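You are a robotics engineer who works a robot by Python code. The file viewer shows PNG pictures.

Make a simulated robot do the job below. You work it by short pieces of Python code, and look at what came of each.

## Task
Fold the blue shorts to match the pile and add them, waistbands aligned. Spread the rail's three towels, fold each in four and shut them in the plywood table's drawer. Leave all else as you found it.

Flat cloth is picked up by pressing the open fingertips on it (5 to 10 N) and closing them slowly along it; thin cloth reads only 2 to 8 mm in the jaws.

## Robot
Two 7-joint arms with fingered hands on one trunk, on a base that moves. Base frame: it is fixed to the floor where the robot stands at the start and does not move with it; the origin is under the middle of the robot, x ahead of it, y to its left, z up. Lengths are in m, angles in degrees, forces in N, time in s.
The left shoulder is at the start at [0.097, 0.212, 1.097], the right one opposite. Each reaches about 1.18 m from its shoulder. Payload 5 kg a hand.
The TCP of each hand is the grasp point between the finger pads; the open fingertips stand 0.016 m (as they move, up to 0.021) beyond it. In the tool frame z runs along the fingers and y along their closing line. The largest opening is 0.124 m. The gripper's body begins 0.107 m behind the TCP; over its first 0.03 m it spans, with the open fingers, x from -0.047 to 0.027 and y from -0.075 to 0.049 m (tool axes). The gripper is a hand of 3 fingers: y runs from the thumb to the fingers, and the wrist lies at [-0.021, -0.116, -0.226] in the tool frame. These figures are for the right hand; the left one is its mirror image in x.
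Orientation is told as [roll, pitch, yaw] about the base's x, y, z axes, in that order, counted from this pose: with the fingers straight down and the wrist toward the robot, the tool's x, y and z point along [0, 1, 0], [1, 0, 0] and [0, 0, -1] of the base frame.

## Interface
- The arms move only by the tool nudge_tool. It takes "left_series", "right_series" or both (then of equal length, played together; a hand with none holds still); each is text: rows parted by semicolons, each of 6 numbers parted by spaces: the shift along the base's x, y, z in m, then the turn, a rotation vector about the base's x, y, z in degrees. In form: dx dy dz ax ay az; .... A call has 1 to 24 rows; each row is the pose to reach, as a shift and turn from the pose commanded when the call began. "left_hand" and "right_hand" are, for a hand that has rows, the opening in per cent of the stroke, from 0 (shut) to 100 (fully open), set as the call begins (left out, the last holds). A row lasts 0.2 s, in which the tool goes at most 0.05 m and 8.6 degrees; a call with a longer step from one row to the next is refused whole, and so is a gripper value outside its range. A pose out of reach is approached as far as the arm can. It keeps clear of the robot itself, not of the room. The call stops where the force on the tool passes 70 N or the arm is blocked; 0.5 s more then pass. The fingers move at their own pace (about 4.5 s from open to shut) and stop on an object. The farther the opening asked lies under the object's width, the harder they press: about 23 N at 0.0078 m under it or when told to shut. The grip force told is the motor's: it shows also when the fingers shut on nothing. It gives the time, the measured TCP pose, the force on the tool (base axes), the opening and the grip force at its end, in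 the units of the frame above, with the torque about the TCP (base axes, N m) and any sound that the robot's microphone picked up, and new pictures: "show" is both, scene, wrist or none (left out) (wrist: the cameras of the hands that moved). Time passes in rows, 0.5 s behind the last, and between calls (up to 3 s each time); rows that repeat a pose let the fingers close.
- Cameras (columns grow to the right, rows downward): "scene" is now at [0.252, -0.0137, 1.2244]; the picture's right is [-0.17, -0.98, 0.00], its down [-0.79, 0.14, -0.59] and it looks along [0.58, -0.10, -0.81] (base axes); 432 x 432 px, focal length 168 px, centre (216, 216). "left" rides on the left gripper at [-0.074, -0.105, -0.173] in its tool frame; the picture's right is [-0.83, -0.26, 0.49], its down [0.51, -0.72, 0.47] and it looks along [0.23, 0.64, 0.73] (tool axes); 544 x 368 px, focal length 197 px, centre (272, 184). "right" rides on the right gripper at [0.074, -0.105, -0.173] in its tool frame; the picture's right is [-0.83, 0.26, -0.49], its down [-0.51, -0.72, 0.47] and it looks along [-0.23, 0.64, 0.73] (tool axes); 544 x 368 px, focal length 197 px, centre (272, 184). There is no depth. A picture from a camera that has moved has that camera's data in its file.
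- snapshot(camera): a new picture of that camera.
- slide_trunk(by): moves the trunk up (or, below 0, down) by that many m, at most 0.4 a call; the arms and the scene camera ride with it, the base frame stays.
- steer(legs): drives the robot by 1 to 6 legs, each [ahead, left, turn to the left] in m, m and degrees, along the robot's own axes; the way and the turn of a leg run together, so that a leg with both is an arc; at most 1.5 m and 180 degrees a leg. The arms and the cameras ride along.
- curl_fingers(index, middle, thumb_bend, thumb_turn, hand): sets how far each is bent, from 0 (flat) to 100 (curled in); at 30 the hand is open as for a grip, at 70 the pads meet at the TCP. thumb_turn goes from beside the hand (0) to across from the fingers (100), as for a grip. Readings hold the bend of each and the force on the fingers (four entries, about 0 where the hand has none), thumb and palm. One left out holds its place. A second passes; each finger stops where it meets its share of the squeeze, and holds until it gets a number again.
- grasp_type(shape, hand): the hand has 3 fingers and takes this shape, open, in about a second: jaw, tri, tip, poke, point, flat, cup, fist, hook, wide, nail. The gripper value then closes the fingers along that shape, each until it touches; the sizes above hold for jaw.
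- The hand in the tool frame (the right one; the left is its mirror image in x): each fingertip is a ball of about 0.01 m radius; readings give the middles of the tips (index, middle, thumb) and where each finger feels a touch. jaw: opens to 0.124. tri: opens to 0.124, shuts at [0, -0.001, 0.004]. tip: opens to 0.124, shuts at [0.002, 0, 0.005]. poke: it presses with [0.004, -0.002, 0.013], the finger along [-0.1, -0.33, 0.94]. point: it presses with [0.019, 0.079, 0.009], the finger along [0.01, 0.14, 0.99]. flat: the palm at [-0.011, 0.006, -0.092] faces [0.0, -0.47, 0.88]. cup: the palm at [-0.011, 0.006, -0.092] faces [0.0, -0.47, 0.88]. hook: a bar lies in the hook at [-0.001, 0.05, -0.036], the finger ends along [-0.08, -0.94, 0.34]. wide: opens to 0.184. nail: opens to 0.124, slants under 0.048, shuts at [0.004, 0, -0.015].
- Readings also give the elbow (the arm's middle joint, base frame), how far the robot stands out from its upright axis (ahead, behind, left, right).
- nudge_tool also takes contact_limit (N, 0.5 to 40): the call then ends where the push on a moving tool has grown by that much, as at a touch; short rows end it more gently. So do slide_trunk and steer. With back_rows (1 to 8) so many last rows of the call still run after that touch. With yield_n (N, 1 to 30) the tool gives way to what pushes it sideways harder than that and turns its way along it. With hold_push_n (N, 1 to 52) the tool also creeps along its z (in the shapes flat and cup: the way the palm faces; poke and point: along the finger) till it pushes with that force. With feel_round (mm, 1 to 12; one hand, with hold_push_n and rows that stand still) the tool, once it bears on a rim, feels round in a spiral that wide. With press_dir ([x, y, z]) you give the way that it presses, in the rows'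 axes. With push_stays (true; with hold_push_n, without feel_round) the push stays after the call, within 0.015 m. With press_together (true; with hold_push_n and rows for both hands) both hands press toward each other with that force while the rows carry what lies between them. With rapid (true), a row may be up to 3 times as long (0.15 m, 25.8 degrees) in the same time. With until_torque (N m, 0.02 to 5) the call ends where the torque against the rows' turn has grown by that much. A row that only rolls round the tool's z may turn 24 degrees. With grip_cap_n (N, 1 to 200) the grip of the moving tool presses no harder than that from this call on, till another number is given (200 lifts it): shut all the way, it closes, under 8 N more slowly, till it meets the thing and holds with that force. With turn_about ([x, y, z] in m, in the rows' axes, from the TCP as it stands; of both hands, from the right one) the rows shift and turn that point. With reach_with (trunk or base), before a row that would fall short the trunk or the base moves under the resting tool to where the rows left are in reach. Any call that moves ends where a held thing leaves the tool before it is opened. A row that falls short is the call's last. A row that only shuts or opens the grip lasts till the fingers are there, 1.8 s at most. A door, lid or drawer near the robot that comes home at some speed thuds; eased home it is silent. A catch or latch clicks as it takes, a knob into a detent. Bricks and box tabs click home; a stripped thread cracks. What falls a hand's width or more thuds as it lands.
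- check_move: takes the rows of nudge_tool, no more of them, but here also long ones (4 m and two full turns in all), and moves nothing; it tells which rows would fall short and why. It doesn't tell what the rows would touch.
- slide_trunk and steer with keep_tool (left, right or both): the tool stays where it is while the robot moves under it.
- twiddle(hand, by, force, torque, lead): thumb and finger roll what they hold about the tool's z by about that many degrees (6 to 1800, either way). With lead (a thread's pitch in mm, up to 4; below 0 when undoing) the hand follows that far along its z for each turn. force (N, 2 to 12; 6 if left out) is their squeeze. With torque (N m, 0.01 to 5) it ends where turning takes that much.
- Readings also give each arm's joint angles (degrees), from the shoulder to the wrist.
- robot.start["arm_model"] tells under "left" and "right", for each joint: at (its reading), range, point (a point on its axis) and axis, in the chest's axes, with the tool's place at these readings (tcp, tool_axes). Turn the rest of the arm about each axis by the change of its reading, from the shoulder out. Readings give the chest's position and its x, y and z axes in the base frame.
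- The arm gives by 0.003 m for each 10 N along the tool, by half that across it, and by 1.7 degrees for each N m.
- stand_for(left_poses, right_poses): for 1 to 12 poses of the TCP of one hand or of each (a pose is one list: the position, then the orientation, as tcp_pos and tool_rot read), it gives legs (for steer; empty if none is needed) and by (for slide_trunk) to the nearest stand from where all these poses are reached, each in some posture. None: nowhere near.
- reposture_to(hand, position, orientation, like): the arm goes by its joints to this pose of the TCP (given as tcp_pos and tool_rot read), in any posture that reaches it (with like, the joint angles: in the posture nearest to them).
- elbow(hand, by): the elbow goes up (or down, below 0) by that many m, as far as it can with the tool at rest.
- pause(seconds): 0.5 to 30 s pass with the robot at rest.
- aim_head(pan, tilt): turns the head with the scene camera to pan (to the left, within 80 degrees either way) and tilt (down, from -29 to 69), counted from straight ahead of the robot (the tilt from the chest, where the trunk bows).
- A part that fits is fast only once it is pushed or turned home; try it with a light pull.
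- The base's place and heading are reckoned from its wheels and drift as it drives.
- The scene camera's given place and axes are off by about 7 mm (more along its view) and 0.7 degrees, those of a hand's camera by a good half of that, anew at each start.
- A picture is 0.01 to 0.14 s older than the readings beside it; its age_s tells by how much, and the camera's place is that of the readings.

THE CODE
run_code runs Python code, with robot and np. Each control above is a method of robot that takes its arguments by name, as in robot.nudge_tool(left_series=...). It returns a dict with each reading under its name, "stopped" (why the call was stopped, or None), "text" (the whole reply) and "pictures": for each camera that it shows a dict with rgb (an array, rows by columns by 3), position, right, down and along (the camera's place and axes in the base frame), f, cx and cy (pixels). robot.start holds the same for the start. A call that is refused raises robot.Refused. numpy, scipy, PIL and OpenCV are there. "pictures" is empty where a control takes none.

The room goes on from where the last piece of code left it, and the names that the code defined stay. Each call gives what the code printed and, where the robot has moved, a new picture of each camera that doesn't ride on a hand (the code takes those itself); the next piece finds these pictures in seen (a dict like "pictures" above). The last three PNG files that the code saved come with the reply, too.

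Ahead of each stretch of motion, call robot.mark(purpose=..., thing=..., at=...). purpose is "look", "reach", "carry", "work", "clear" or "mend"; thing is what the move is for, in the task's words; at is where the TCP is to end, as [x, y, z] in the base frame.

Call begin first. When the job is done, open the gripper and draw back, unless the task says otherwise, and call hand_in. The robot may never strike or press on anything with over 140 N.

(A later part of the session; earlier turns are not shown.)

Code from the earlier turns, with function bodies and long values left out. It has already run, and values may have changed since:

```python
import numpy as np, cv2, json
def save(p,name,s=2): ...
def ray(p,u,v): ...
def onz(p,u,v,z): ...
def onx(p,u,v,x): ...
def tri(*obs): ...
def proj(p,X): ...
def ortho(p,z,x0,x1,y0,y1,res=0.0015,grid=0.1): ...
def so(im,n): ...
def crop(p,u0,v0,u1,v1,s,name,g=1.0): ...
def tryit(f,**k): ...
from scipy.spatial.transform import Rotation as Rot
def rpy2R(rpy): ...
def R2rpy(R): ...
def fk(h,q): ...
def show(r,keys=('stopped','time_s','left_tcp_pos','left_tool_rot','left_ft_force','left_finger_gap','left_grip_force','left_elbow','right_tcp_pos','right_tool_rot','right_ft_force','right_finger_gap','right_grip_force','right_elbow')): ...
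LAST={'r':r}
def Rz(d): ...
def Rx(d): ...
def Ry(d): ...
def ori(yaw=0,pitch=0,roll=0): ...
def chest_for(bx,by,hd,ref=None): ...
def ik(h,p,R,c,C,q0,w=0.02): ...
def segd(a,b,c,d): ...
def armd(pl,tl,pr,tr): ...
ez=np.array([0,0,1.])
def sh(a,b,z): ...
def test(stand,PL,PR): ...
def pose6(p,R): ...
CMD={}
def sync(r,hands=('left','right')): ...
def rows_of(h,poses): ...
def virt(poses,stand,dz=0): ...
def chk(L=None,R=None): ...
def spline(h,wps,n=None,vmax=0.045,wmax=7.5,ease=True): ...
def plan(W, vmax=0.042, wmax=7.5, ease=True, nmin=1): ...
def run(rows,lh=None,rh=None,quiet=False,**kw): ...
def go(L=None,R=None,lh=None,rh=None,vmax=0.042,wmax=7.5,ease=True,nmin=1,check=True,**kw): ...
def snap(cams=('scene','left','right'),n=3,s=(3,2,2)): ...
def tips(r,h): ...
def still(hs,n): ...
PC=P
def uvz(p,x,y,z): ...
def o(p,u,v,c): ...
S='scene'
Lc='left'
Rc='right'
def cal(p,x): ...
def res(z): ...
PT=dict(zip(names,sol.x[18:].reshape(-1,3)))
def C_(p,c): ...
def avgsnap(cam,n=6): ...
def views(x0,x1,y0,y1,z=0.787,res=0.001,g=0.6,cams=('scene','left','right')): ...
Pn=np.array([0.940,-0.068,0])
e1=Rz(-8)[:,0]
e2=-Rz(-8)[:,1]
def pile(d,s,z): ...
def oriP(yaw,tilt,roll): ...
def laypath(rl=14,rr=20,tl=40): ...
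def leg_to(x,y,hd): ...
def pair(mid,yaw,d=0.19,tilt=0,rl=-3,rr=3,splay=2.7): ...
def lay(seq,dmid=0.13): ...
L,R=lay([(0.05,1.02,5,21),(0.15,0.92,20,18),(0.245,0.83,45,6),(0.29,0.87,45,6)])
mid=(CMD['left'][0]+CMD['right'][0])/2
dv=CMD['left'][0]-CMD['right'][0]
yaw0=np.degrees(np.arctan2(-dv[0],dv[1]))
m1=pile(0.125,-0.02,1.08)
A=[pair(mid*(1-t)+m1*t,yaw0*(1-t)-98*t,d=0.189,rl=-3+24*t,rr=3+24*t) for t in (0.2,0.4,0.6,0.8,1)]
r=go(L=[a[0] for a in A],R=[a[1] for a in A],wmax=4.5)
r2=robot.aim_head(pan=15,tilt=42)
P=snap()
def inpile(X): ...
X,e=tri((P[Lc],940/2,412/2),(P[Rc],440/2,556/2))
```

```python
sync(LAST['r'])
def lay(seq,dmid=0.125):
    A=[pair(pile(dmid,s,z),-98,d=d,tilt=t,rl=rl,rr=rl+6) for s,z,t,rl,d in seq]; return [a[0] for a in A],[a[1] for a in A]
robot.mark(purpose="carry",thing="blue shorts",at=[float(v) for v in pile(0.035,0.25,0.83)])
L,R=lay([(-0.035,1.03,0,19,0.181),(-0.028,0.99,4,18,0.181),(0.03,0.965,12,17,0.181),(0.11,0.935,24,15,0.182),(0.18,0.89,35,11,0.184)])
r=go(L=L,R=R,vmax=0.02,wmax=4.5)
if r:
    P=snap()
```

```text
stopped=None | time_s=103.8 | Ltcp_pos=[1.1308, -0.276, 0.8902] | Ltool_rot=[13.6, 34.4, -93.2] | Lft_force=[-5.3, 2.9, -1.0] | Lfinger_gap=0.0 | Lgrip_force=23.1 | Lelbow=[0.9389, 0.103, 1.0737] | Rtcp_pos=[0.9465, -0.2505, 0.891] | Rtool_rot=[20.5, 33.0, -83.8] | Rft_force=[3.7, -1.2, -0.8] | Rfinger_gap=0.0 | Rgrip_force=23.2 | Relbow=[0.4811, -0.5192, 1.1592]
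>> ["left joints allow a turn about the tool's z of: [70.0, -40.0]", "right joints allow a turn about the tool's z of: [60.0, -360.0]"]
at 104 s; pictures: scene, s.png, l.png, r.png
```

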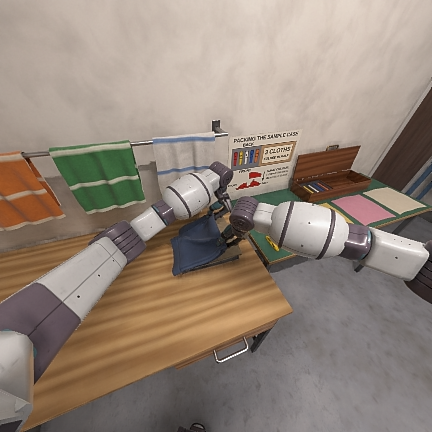

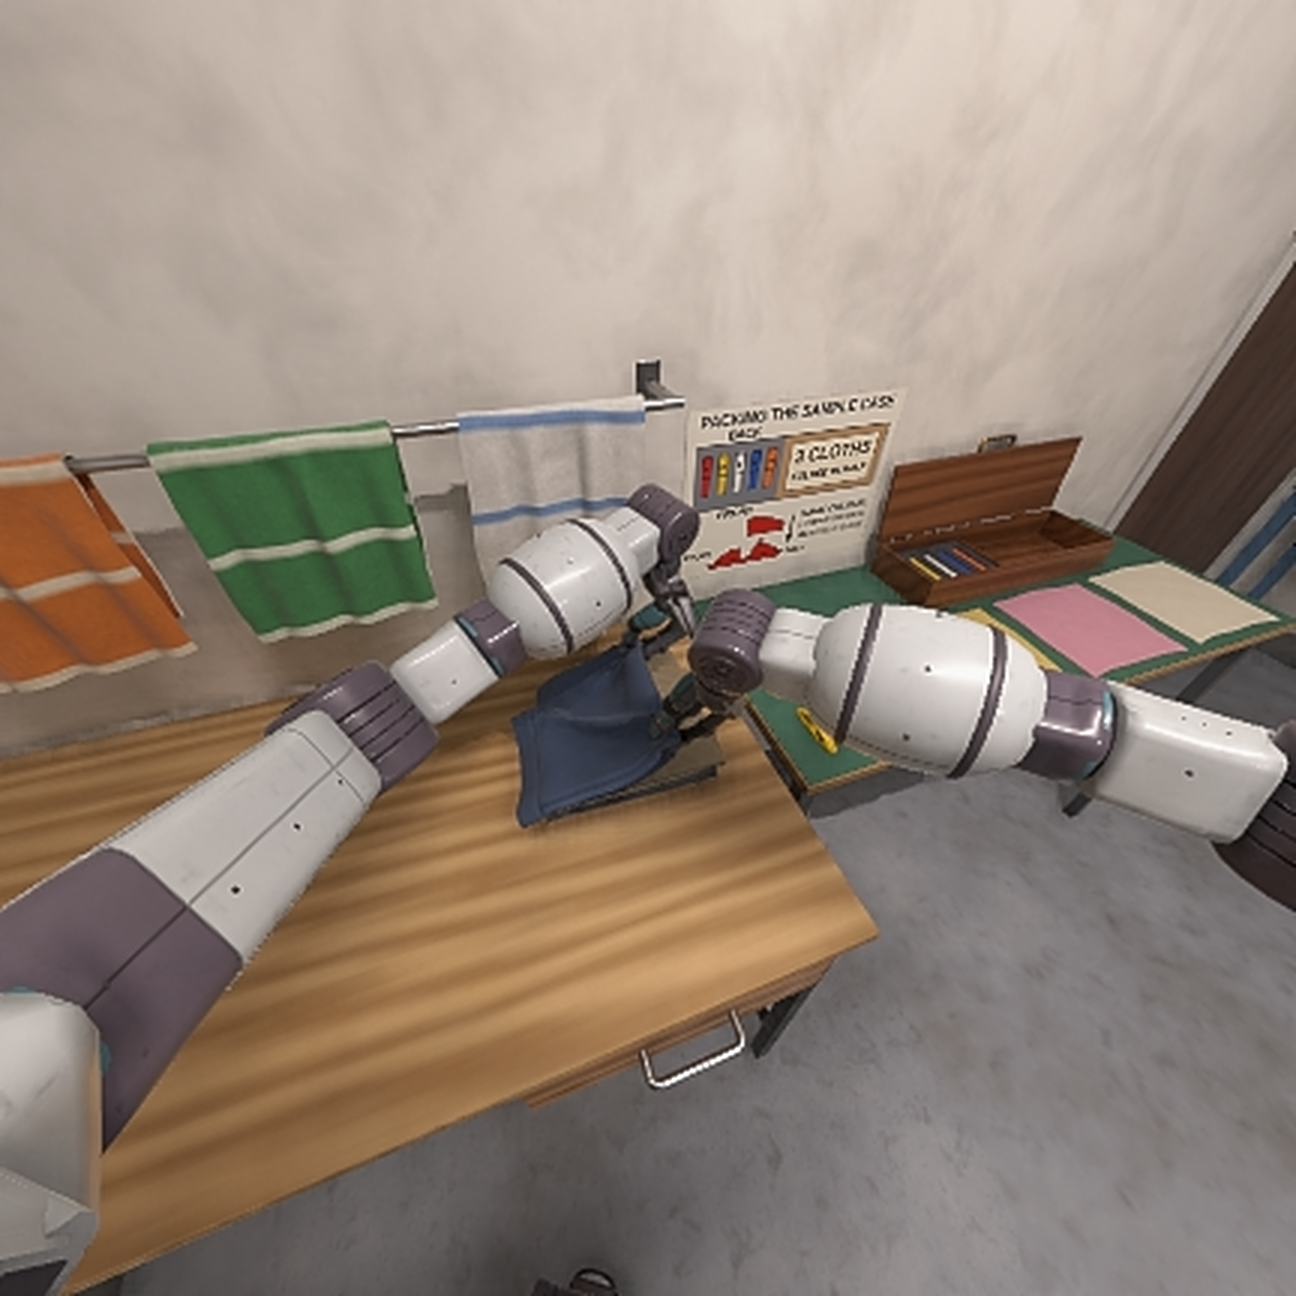

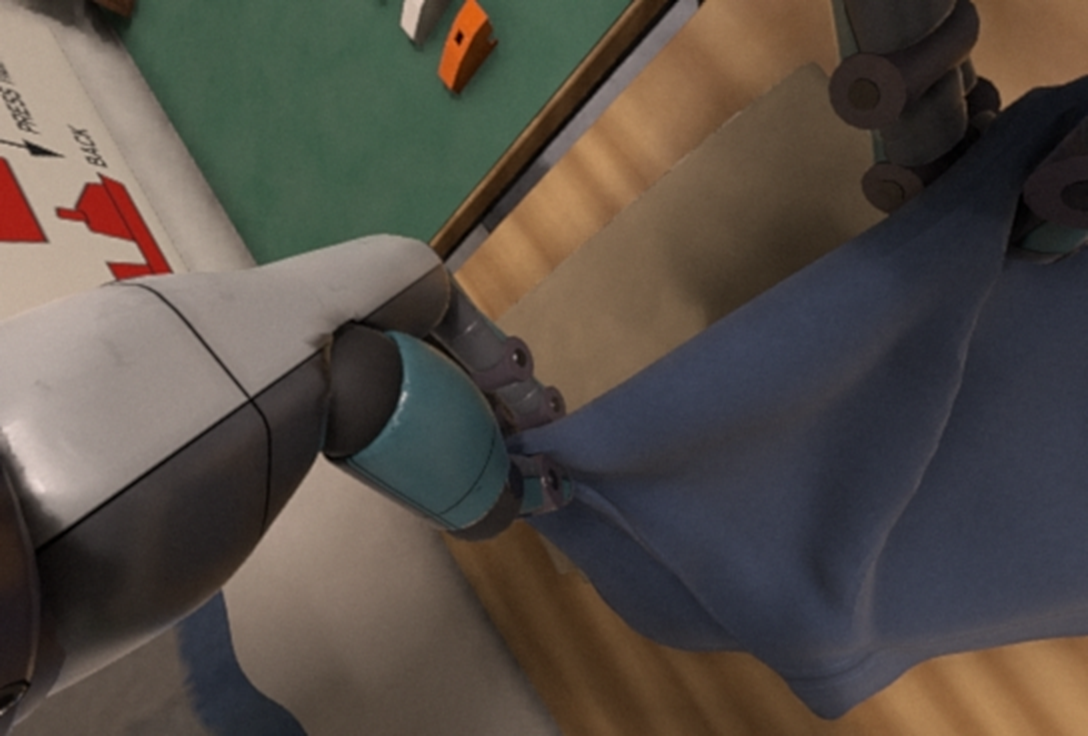

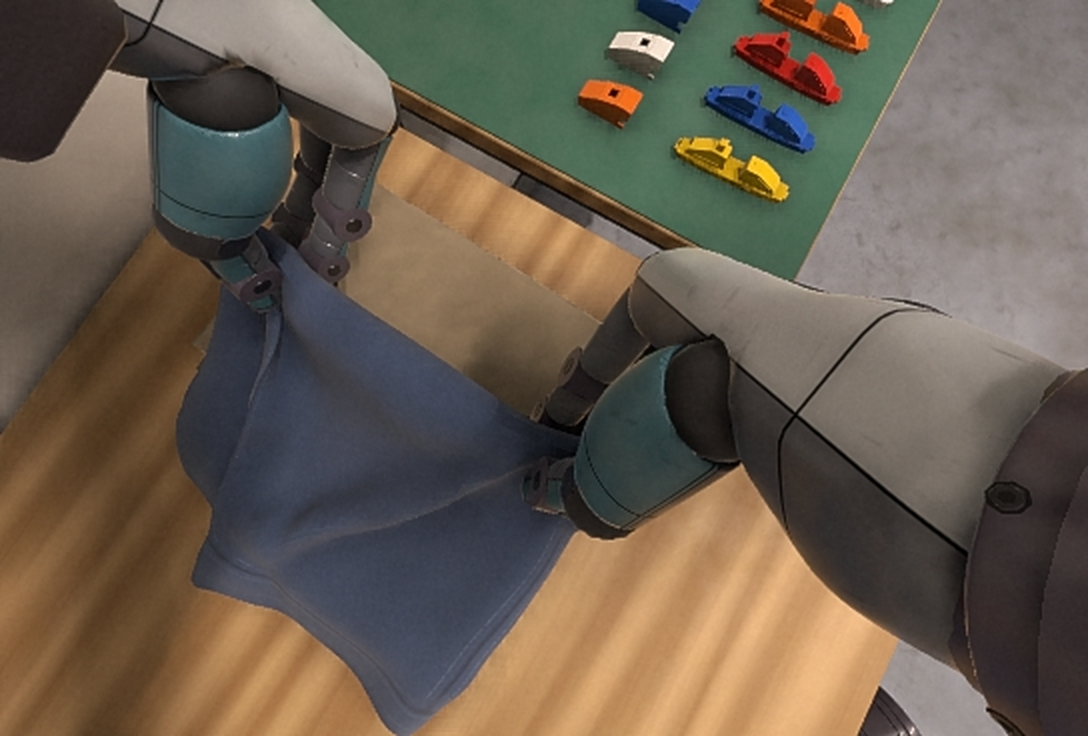

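```python
def orthoF(p,z,O,yaw,x0,x1,y0,y1,res=0.001,grid=0.05,polys=(),g=0.6):
    R=Rz(yaw); q=dict(p); O=np.array([O[0],O[1],0.])
    q['position']=R.T@(np.array(p['position'])-O)
    for k in('right','down','along'): q[k]=R.T@np.array(p[k])
    q['rgb']=(255*(np.asarray(p['rgb'])/255.)**g).astype(np.uint8)
    im=ortho(q,z,x0,x1,y0,y1,res,grid)
    for pl in polys:
        pts=np.array([[(y1-b)/res,(x1-a)/res] for a,b in pl]).round().astype(np.int32); cv2.polylines(im,[pts],True,(255,0,0),1)
    return im
PO=[(0,0),(0.19,0),(0.195,-0.04),(0.215,-0.07),(0.29,-0.07),(0.272,-0.268),(0.005,-0.265)]
so(np.hstack([orthoF(P[c],0.815,Pn,-8,-0.08,0.36,-0.33,0.12,0.001,polys=[PO]) for c in (S,Lc,Rc)]),'o.png')
X,e=tri((P[S],522/3,827/3),(P[Rc],401/2,737/2)); print('waist fold corner',inpile(X),e)
X,e=tri((P[S],512/3,719/3),(P[Lc],830/2,718/2),(P[Rc],193/2,582/2)); print('waist outer corner',inpile(X),e)
```

```text
waist fold corner d=0.007 s=-0.055 z=0.789 [0.0069, 0.0069]
waist outer corner d=0.189 s=-0.041 z=0.819 [0.0039, 0.0069, 0.0071]
at 104 s; pictures: o.png
```

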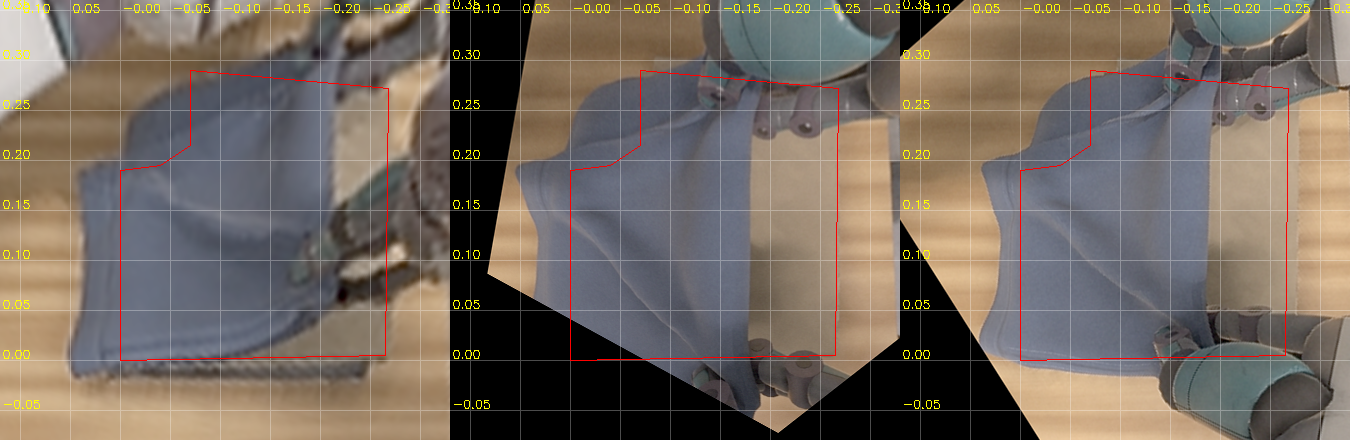

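```python
robot.mark(purpose="carry",thing="blue shorts",at=[float(v) for v in pile(0.037,0.255,0.833)])
L,R=lay([(0.225,0.862,44,6,0.186),(0.255,0.835,52,2,0.187)],dmid=0.129)
r=go(L=L,R=R,vmax=0.012,wmax=4.5)
def pview():
    V={c:avgsnap(c,6) for c in (S,Lc,Rc)}
    so(np.hstack([orthoF(V[c],0.82,Pn,-8,-0.08,0.36,-0.33,0.12,0.001,polys=[PO]) for c in (S,Lc,Rc)]),'o.png')
    G=lambda a:(255*(a/255.)**0.6).astype(np.uint8)
    so(cv2.resize(G(np.hstack([V['left']['rgb'],V['right']['rgb']])),None,fx=1.6,fy=1.6,interpolation=cv2.INTER_CUBIC),'h.png')
    u,v=proj(V[S],pile(0.13,0.13,0.82)).astype(int); crop(V[S],max(u-55,0),max(v-45,0),u+55,v+45,9,'a.png',0.6)
    return V
if r: V=pview()
```

```text
stopped=None | time_s=106.5 | Ltcp_pos=[1.1252, -0.3511, 0.8362] | Ltool_rot=[3.9, 52.0, -97.7] | Lft_force=[-9.2, 5.1, 2.5] | Lfinger_gap=0.0 | Lgrip_force=23.0 | Lelbow=[0.855, -0.1149, 1.1619] | Rtcp_pos=[0.9389, -0.3247, 0.8377] | Rtool_rot=[13.5, 51.1, -85.2] | Rft_force=[5.6, -1.5, 0.4] | Rfinger_gap=0.0 | Rgrip_force=22.9 | Relbow=[0.4481, -0.5249, 1.1329]
>> ["left joints allow a turn about the tool's z of: [0.0, -30.0]", "right joints allow a turn about the tool's z of: [100.0, -190.0]"]
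at 107 s; pictures: scene, o.png, h.png, a.png
```

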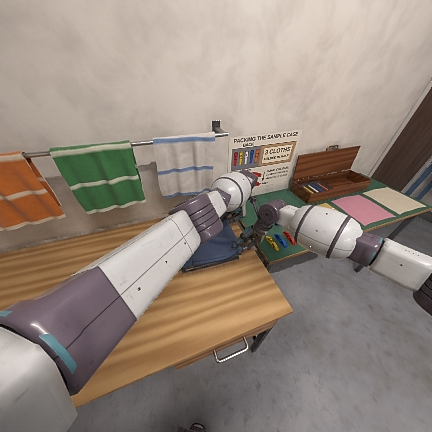

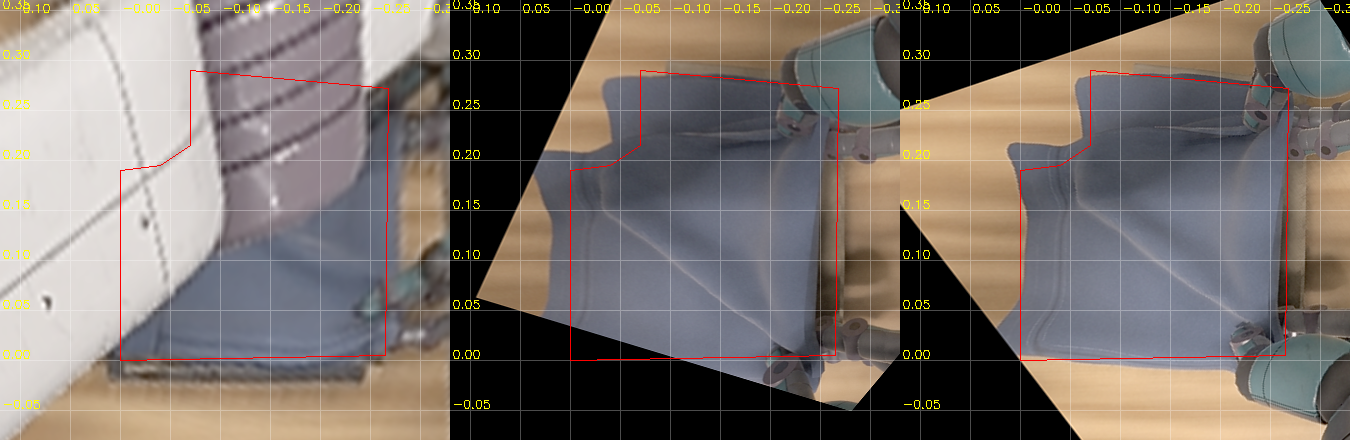

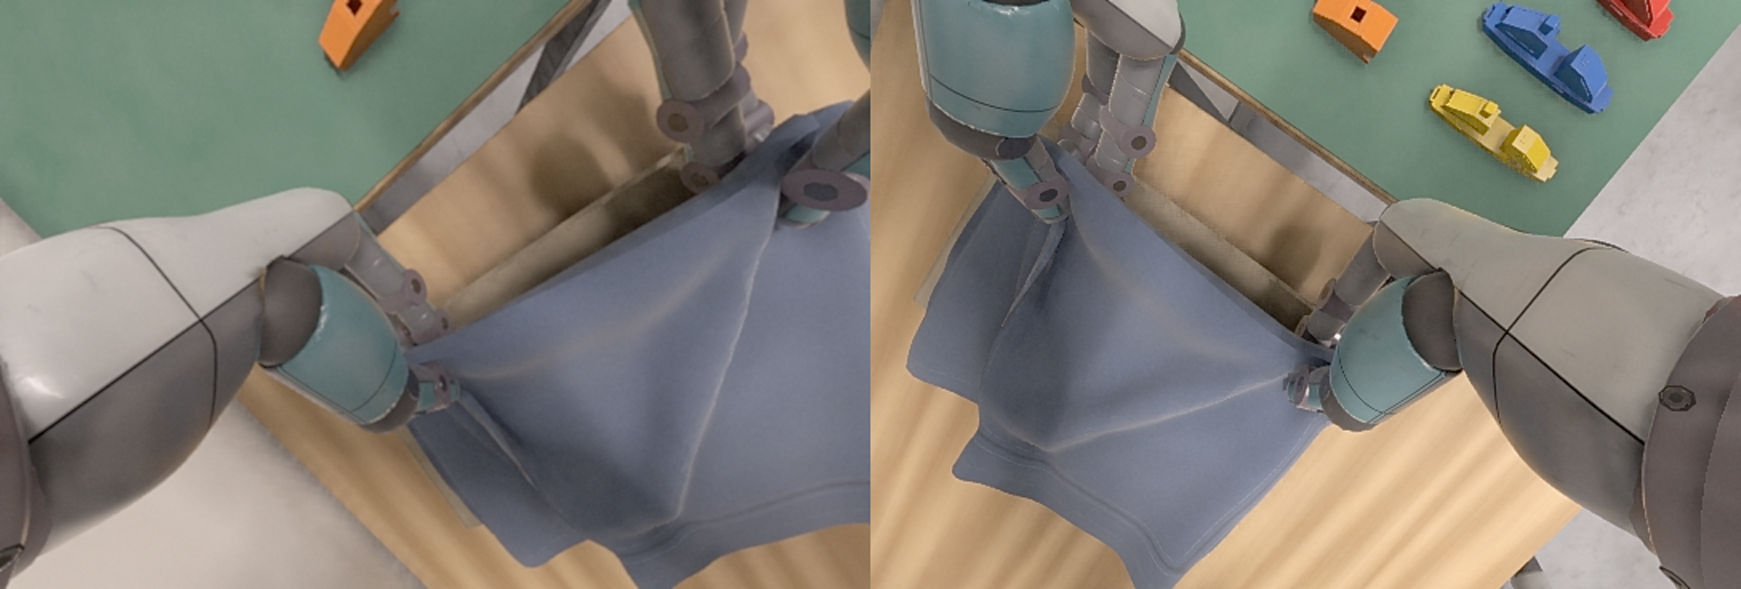

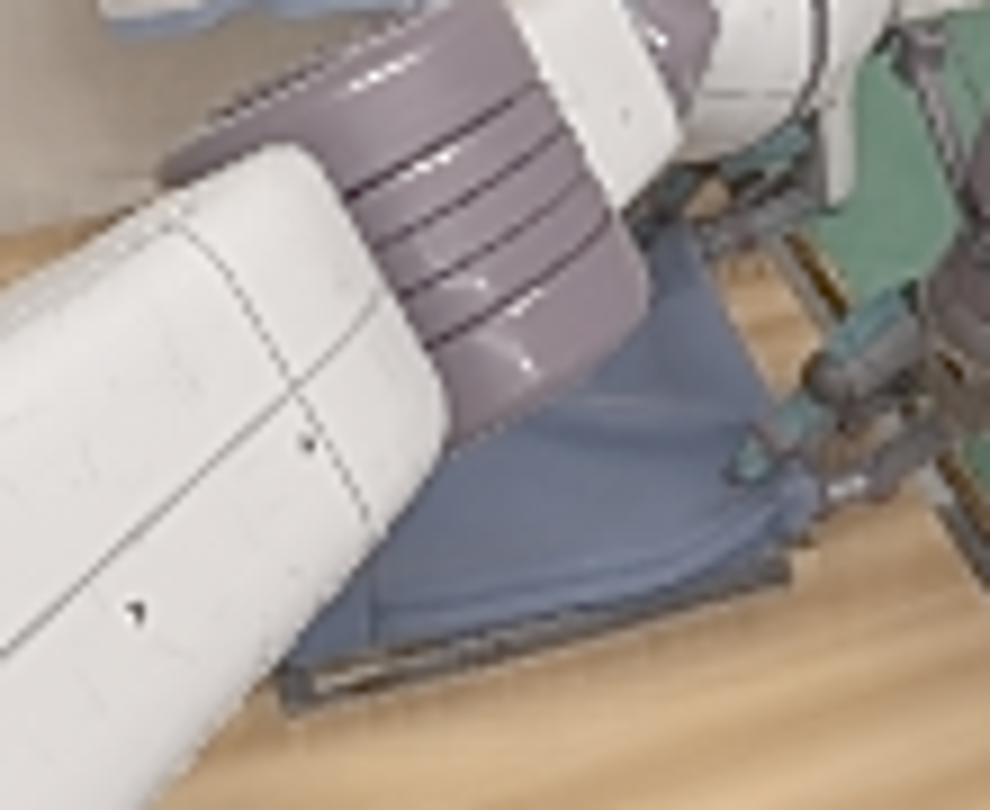

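```python
sync(LAST['r'])
robot.mark(purpose="clear",thing="blue shorts",at=[float(v) for v in pile(0.02,0.30,0.91)])
def off(h,d): return (CMD[h][0]+np.array(d),CMD[h][1])
r=run({h:[off(h,[0,0,0.002]),off(h,[0,0,0.005])] for h in (Lc,Rc)},lh=22,rh=22)
L=[(CMD[Lc][0]+0.03*e2+0.015*ez,oriP(-100,48,2)),(pile(0.21,0.30,0.91),oriP(-92,25,6))]
R=[(CMD[Rc][0]+0.03*e2+0.015*ez,CMD[Rc][1]),(pile(0.0,0.31,0.91),oriP(-80,25,8))]
r=go(L=L,R=R,vmax=0.02)
if r: V=pview()
```

```text
stopped=None | time_s=107.5 | Ltcp_pos=[1.1262, -0.3506, 0.8438] | Ltool_rot=[3.8, 52.0, -97.8] | Lft_force=[-2.2, 2.3, 6.2] | Lfinger_gap=0.0304 | Lgrip_force=3.2 | Lelbow=[0.8581, -0.1122, 1.1619] | Rtcp_pos=[0.937, -0.3236, 0.8431] | Rtool_rot=[13.2, 51.1, -85.2] | Rft_force=[-0.3, 0.0, 5.0] | Rfinger_gap=0.0304 | Rgrip_force=0.1 | Relbow=[0.4482, -0.5259, 1.1351]
>> ["left joints allow a turn about the tool's z of: [0.0, -30.0]", "right joints allow a turn about the tool's z of: [100.0, -190.0]"]
NOT MOVED: left hand would fall short: row 2 (row 2: the arm is stretched; short by 0.011 m and 1.0 degrees; another posture of the arm reaches the last pose; with reach_with the robot looks for a place from which the rows are in reach)
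left fingertips at the last pose, as now bent (base frame): [[1.1, -0.414, 0.894], [1.124, -0.415, 0.897], [1.108, -0.373, 0.915]]
right fingertips at the last pose, as now bent (base frame): [[0.909, -0.392, 0.894], [0.886, -0.396, 0.893], [0.89, -0.35, 0.915]]
at 108 s; pictures: scene
```

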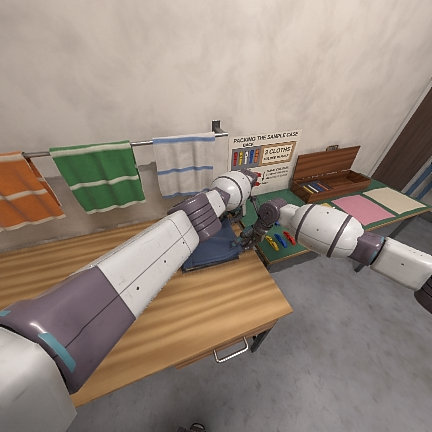

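```python
sync(LAST['r'])
L=[(CMD[Lc][0]+0.012*e2+0.008*ez,oriP(-100,45,2)),(CMD[Lc][0]+0.032*e2+0.025*ez,oriP(-98,32,3)),(pile(0.21,0.295,0.91),oriP(-90,15,6))]
R=[(CMD[Rc][0]+0.012*e2+0.008*ez,oriP(-95,46,8)),(CMD[Rc][0]+0.032*e2+0.025*ez,oriP(-92,34,8)),(pile(0.0,0.30,0.91),oriP(-78,15,8))]
r=go(L=L,R=R,vmax=0.02)
if r: V=pview()
```

```text
stopped=None | time_s=111.0 | Ltcp_pos=[1.1072, -0.3895, 0.9071] | Ltool_rot=[6.0, 15.1, -88.5] | Lft_force=[-1.0, 0.7, -0.2] | Lfinger_gap=0.0272 | Lgrip_force=0.1 | Lelbow=[0.928, 0.063, 1.078] | Rtcp_pos=[0.8988, -0.3654, 0.9076] | Rtool_rot=[8.0, 15.0, -75.7] | Rft_force=[0.0, -0.5, -0.2] | Rfinger_gap=0.0272 | Rgrip_force=0.1 | Relbow=[0.4579, -0.5479, 1.2242]
>> ["left joints allow a turn about the tool's z of: [60.0, -40.0]", "right joints allow a turn about the tool's z of: [70.0, -80.0]"]
at 111 s; pictures: scene, o.png, h.png, a.png
```

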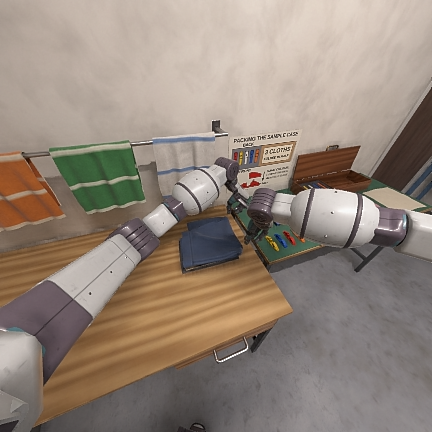

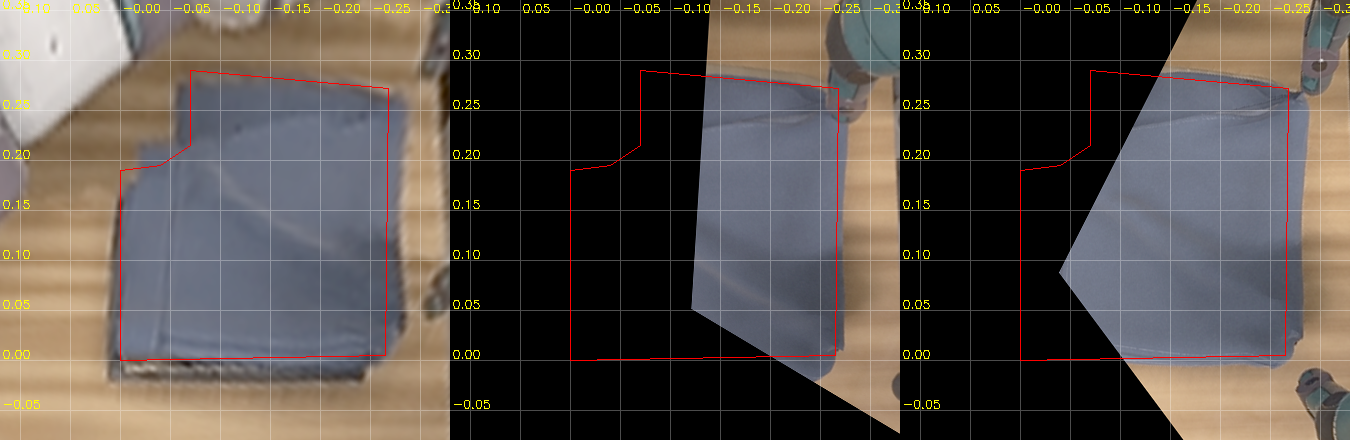

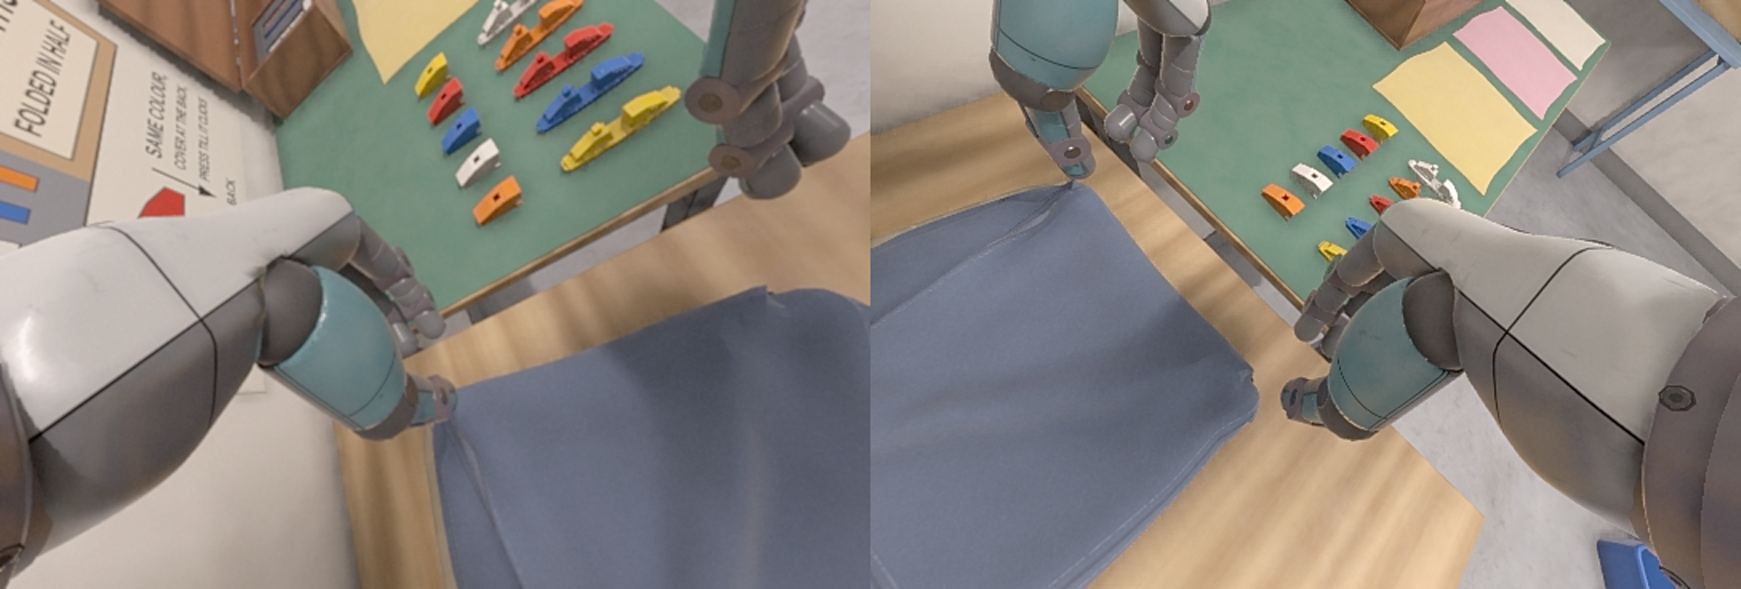

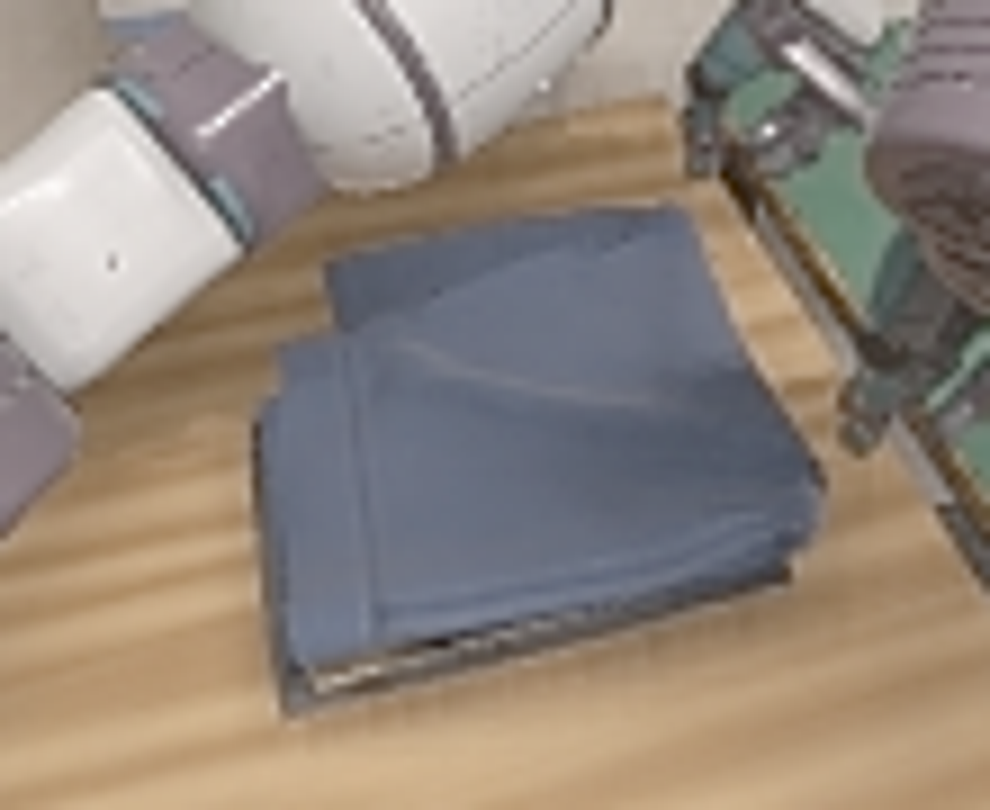

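```python
VS=V
TO=np.array([0.6205,-0.385,0]); TY=-6.25; eu=Rz(TY)[:,0]; ev=Rz(TY)[:,1]
def T(u,v,z): return TO+u*eu+v*ev+z*ez
def inT(X): X=np.array(X,float); return np.array([(X-TO)@eu,(X-TO)@ev,X[2]])
for n in PT: print(n,inT(PT[n]).round(3))
def corner_ori(h,phi=35,psi=45,down=0):
    vin=ev*(1 if h=='right' else -1); c=np.cos(np.radians(psi))*ez+np.sin(np.radians(psi))*vin
    f=np.radians(phi); z=np.cos(f)*eu+np.sin(f)*c; y=-np.sin(f)*eu+np.cos(f)*c
    return Rot.from_rotvec(ev*np.radians(down)).as_matrix()@np.array([np.cross(y,z),y,z]).T
def standT(u,v,hd=TY): p=T(u,v,0); return (p[0],p[1],hd)
def towel_path(vc,vl,w=0.095):
    seq=[(0.28,vc,1.06,60,0.13),(0.48,vc,1.0,15,0.125),(0.568,vc,1.02,0,w),(0.42,vc,1.15,15,w),(0.25,vc,1.33,45,w),(0.50,vl,1.29,45,w),(0.28,vl,1.04,60,w),(0.04,vl,0.82,75,w)]
    return [(T(u,v+ww,z),corner_ori('left',down=d)) for u,v,z,d,ww in seq],[(T(u,v-ww,z),corner_ori('right',down=d)) for u,v,z,d,ww in seq]
sync(LAST['r'])
L,R=towel_path(0.567,0.55)
for s in [standT(-0.42,0.56),standT(-0.37,0.56),standT(-0.47,0.56)]:
    print(np.round(s,3)); chk(virt(L,s),virt(R,s))
s=standT(-0.42,0.56); c,C=chest_for(*s); ql=np.array([55,40,-30,100,30,-80,37.]); qr=ql.copy()
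for (pl,Rl),(pr,Rr) in zip(L,R):
    ql,el,a=ik('left',pl,Rl,c,C,ql); qr,er,b=ik('right',pr,Rr,c,C,qr)
    print('  err %.0f %.0f'%(el,er),'Lel',inT(a[3]).round(2),'Lw',inT(a[5]).round(2),'Rel',inT(b[3]).round(2),ql.round(0),qr.round(0))
print('orange back',inT(tri((V[S],182/3,617/3),(C_(PC[Lc],Lc),97/2,49/2))[0]))
crop(V[S],0,125,240,240,5,'a.png',0.8)
```

```text
tFR [-0.     0.     0.781]
tBR [ 0.687 -0.003  0.783]
tFL [-0.002  1.272  0.781]
tBL [0.692 1.272 0.782]
oBR [0.568 0.763 1.003]
oBL [0.57  1.005 0.99 ]
gBR [0.567 0.444 1.002]
gBL [0.569 0.689 0.991]
wBL [0.573 0.365 1.   ]
wBR [0.57  0.125 0.993]
pFR [0.282 0.084 0.811]
pBR [0.548 0.07  0.809]
pWF [0.473 0.34  0.807]
pWN [0.283 0.35  0.805]
hemRo [0.569 0.422 0.788]
hemRi [0.565 0.702 0.785]
hdR [-0.033  0.195  0.701]
hdL [-0.037  0.311  0.708]
railL [0.567 1.06  1.256]
railR [0.578 0.048 1.253]
[ 0.264  0.217 -6.25 ]
left hand would fall short: row 3 (row 3: the arm is stretched; short by 0.003 m and 0.0 degrees; another posture of the arm reaches the last pose; with reach_with the robot looks for a place from which the rows are in reach)
[ 0.314  0.212 -6.25 ]
every row is in reach
[ 0.214  0.223 -6.25 ]
left hand would fall short: row 3, 4 (row 3: joint 7 at its end (1 is at the shoulder); short by 0.058 m and 10.0 degrees; another posture of the arm reaches the last pose; with reach_with the robot looks for a place from which the rows are in reach)
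right hand would fall short: row 3 (row 3: the arm is stretched; short by 0.037 m and 6.0 degrees; another posture of the arm reaches the last pose; with reach_with the robot looks for a place from which the rows are in reach)
  err 0 0 Lel [-0.24  1.16  1.06] Lw [0.1  0.87 1.09] Rel [-0.23 -0.03  1.05] [ 42.  57. -36. 120.  16.  -4.  22.] [ 42.  55. -37. 121.  16.  -6.  21.]
  err 0 0 Lel [-0.09  0.97  0.97] Lw [0.33 0.87 0.89] Rel [-0.09  0.15  0.96] [ 55.  28. -38.  65.   3.  54.  -8.] [ 55.  27. -38.  66.   3.  53.  -9.]
  err 2 0 Lel [0.06 0.81 1.08] Lw [0.45 0.84 0.88] Rel [0.05 0.32 1.08] [ 79.   7. -41.   9.  -1.  90. -16.] [ 79.   6. -41.  11.  -1.  89. -17.]
  err 0 0 Lel [-0.12  1.04  0.99] Lw [0.27 0.84 1.04] Rel [-0.12  0.09  0.98] [ 54.  36. -37.  92.   9.  33.  -8.] [ 54.  35. -37.  92.   9.  32.  -9.]
  err 0 0 Lel [-0.16  1.16  1.11] Lw [0.06 0.84 1.31] Rel [-0.15 -0.02  1.1 ] [ 60.  56. -29. 133.  30. -20.  13.] [ 60.  53. -29. 133.  29. -22.  13.]
  err 0 0 Lel [-0.03  0.99  1.05] Lw [0.31 0.82 1.27] Rel [-0.03  0.02  1.19] [ 69.  29. -27.  93.  86. -22. -62.] [ 88.  46. -61.  93.  27.   4.  18.]
  err 0 0 Lel [-0.27  1.01  0.9 ] Lw [0.1  0.82 1.07] Rel [-0.15 -0.07  1.2 ] [ 29.  31. -15. 120.  66. -25. -47.] [ 84.  64. -90. 120. 110.  25. -62.]
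  err 0 0 Lel [-0.47  1.09  0.97] Lw [-0.13  0.82  0.9 ] Rel [-0.22 -0.08  1.14] [ -2.  44. -24. 127.  65.  -3. -50.] [  63.   67. -104.  127.   98.   40.  -63.]
orange back [0.589  0.7688 1.0442]
at 111 s; pictures: scene, a.png
```

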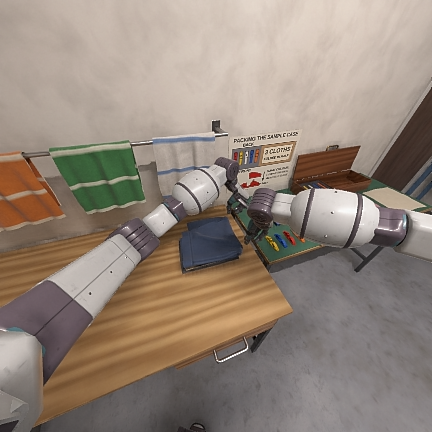

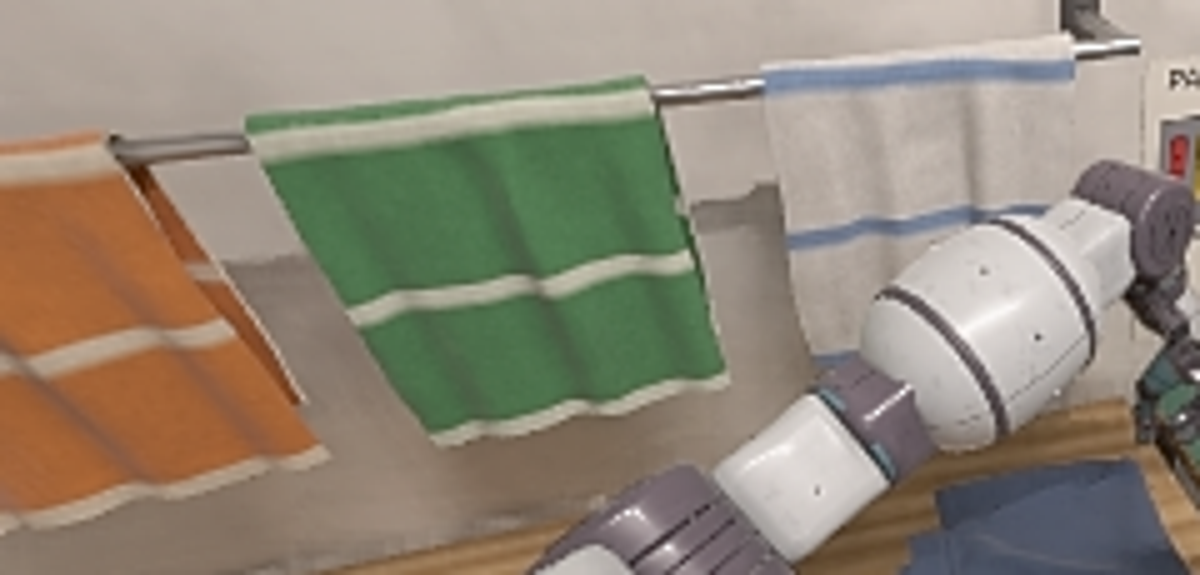

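```python
ST1=standT(-0.36,0.535)
robot.mark(purpose="reach",thing="green towel",at=[float(v) for v in T(0.40,0.42,1.02)])
L=virt([(T(0.40,0.70,1.02),corner_ori('left',down=40))],ST1); R=virt([(T(0.40,0.42,1.02),corner_ori('right',down=40))],ST1)
Lm=(0.5*(CMD[Lc][0]+L[0][0])+[0,0,0.02],ori(-85,15,0)); Rm=(0.5*(CMD[Rc][0]+R[0][0])+[0,0,0.02],ori(-40,10,5))
r=go(L=[Lm]+L,R=[Rm]+R,lh=75,rh=75)
if r and not r['stopped']:
    r=robot.steer(legs=[leg_to(*ST1)]); sync(r); show(r); print(r['robot x, y, heading'],r['stands out'])
    LAST['r']=robot.aim_head(pan=0,tilt=42)
    P=snap()
```

```text
stopped=None | time_s=115.2 | Ltcp_pos=[1.0511, -0.2731, 1.019] | Ltool_rot=[68.6, -54.5, -136.1] | Lft_force=[1.2, -4.1, -1.6] | Lfinger_gap=0.0928 | Lgrip_force=0.1 | Lelbow=[0.712, 0.273, 0.8659] | Rtcp_pos=[0.8729, -0.4896, 1.0199] | Rtool_rot=[-67.9, -54.2, 56.8] | Rft_force=[-0.5, 0.3, 0.4] | Rfinger_gap=0.0948 | Rgrip_force=0.1 | Relbow=[0.237, -0.582, 1.195]
>> ["left joints allow a turn about the tool's z of: [270.0, -170.0]", "right joints allow a turn about the tool's z of: [250.0, -220.0]"]
stopped=None | time_s=117.6 | Ltcp_pos=[1.094, 0.2642, 1.0194] | Ltool_rot=[68.6, -54.4, -103.1] | Lft_force=[3.2, -2.5, -1.6] | Lfinger_gap=0.0928 | Lgrip_force=0.1 | Lelbow=[0.5131, 0.5369, 0.866] | Rtcp_pos=[1.0627, -0.0144, 1.0205] | Rtool_rot=[-67.8, -54.2, 89.6] | Rft_force=[-0.9, 0.2, 0.0] | Rfinger_gap=0.0948 | Rgrip_force=0.0 | Relbow=[0.58, -0.439, 1.1951]
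[0.3225, 0.1857, -6.3] [0.78, 0.26, 0.45, 0.68]
at 119 s; pictures: scene, s.png, l.png, r.png
```

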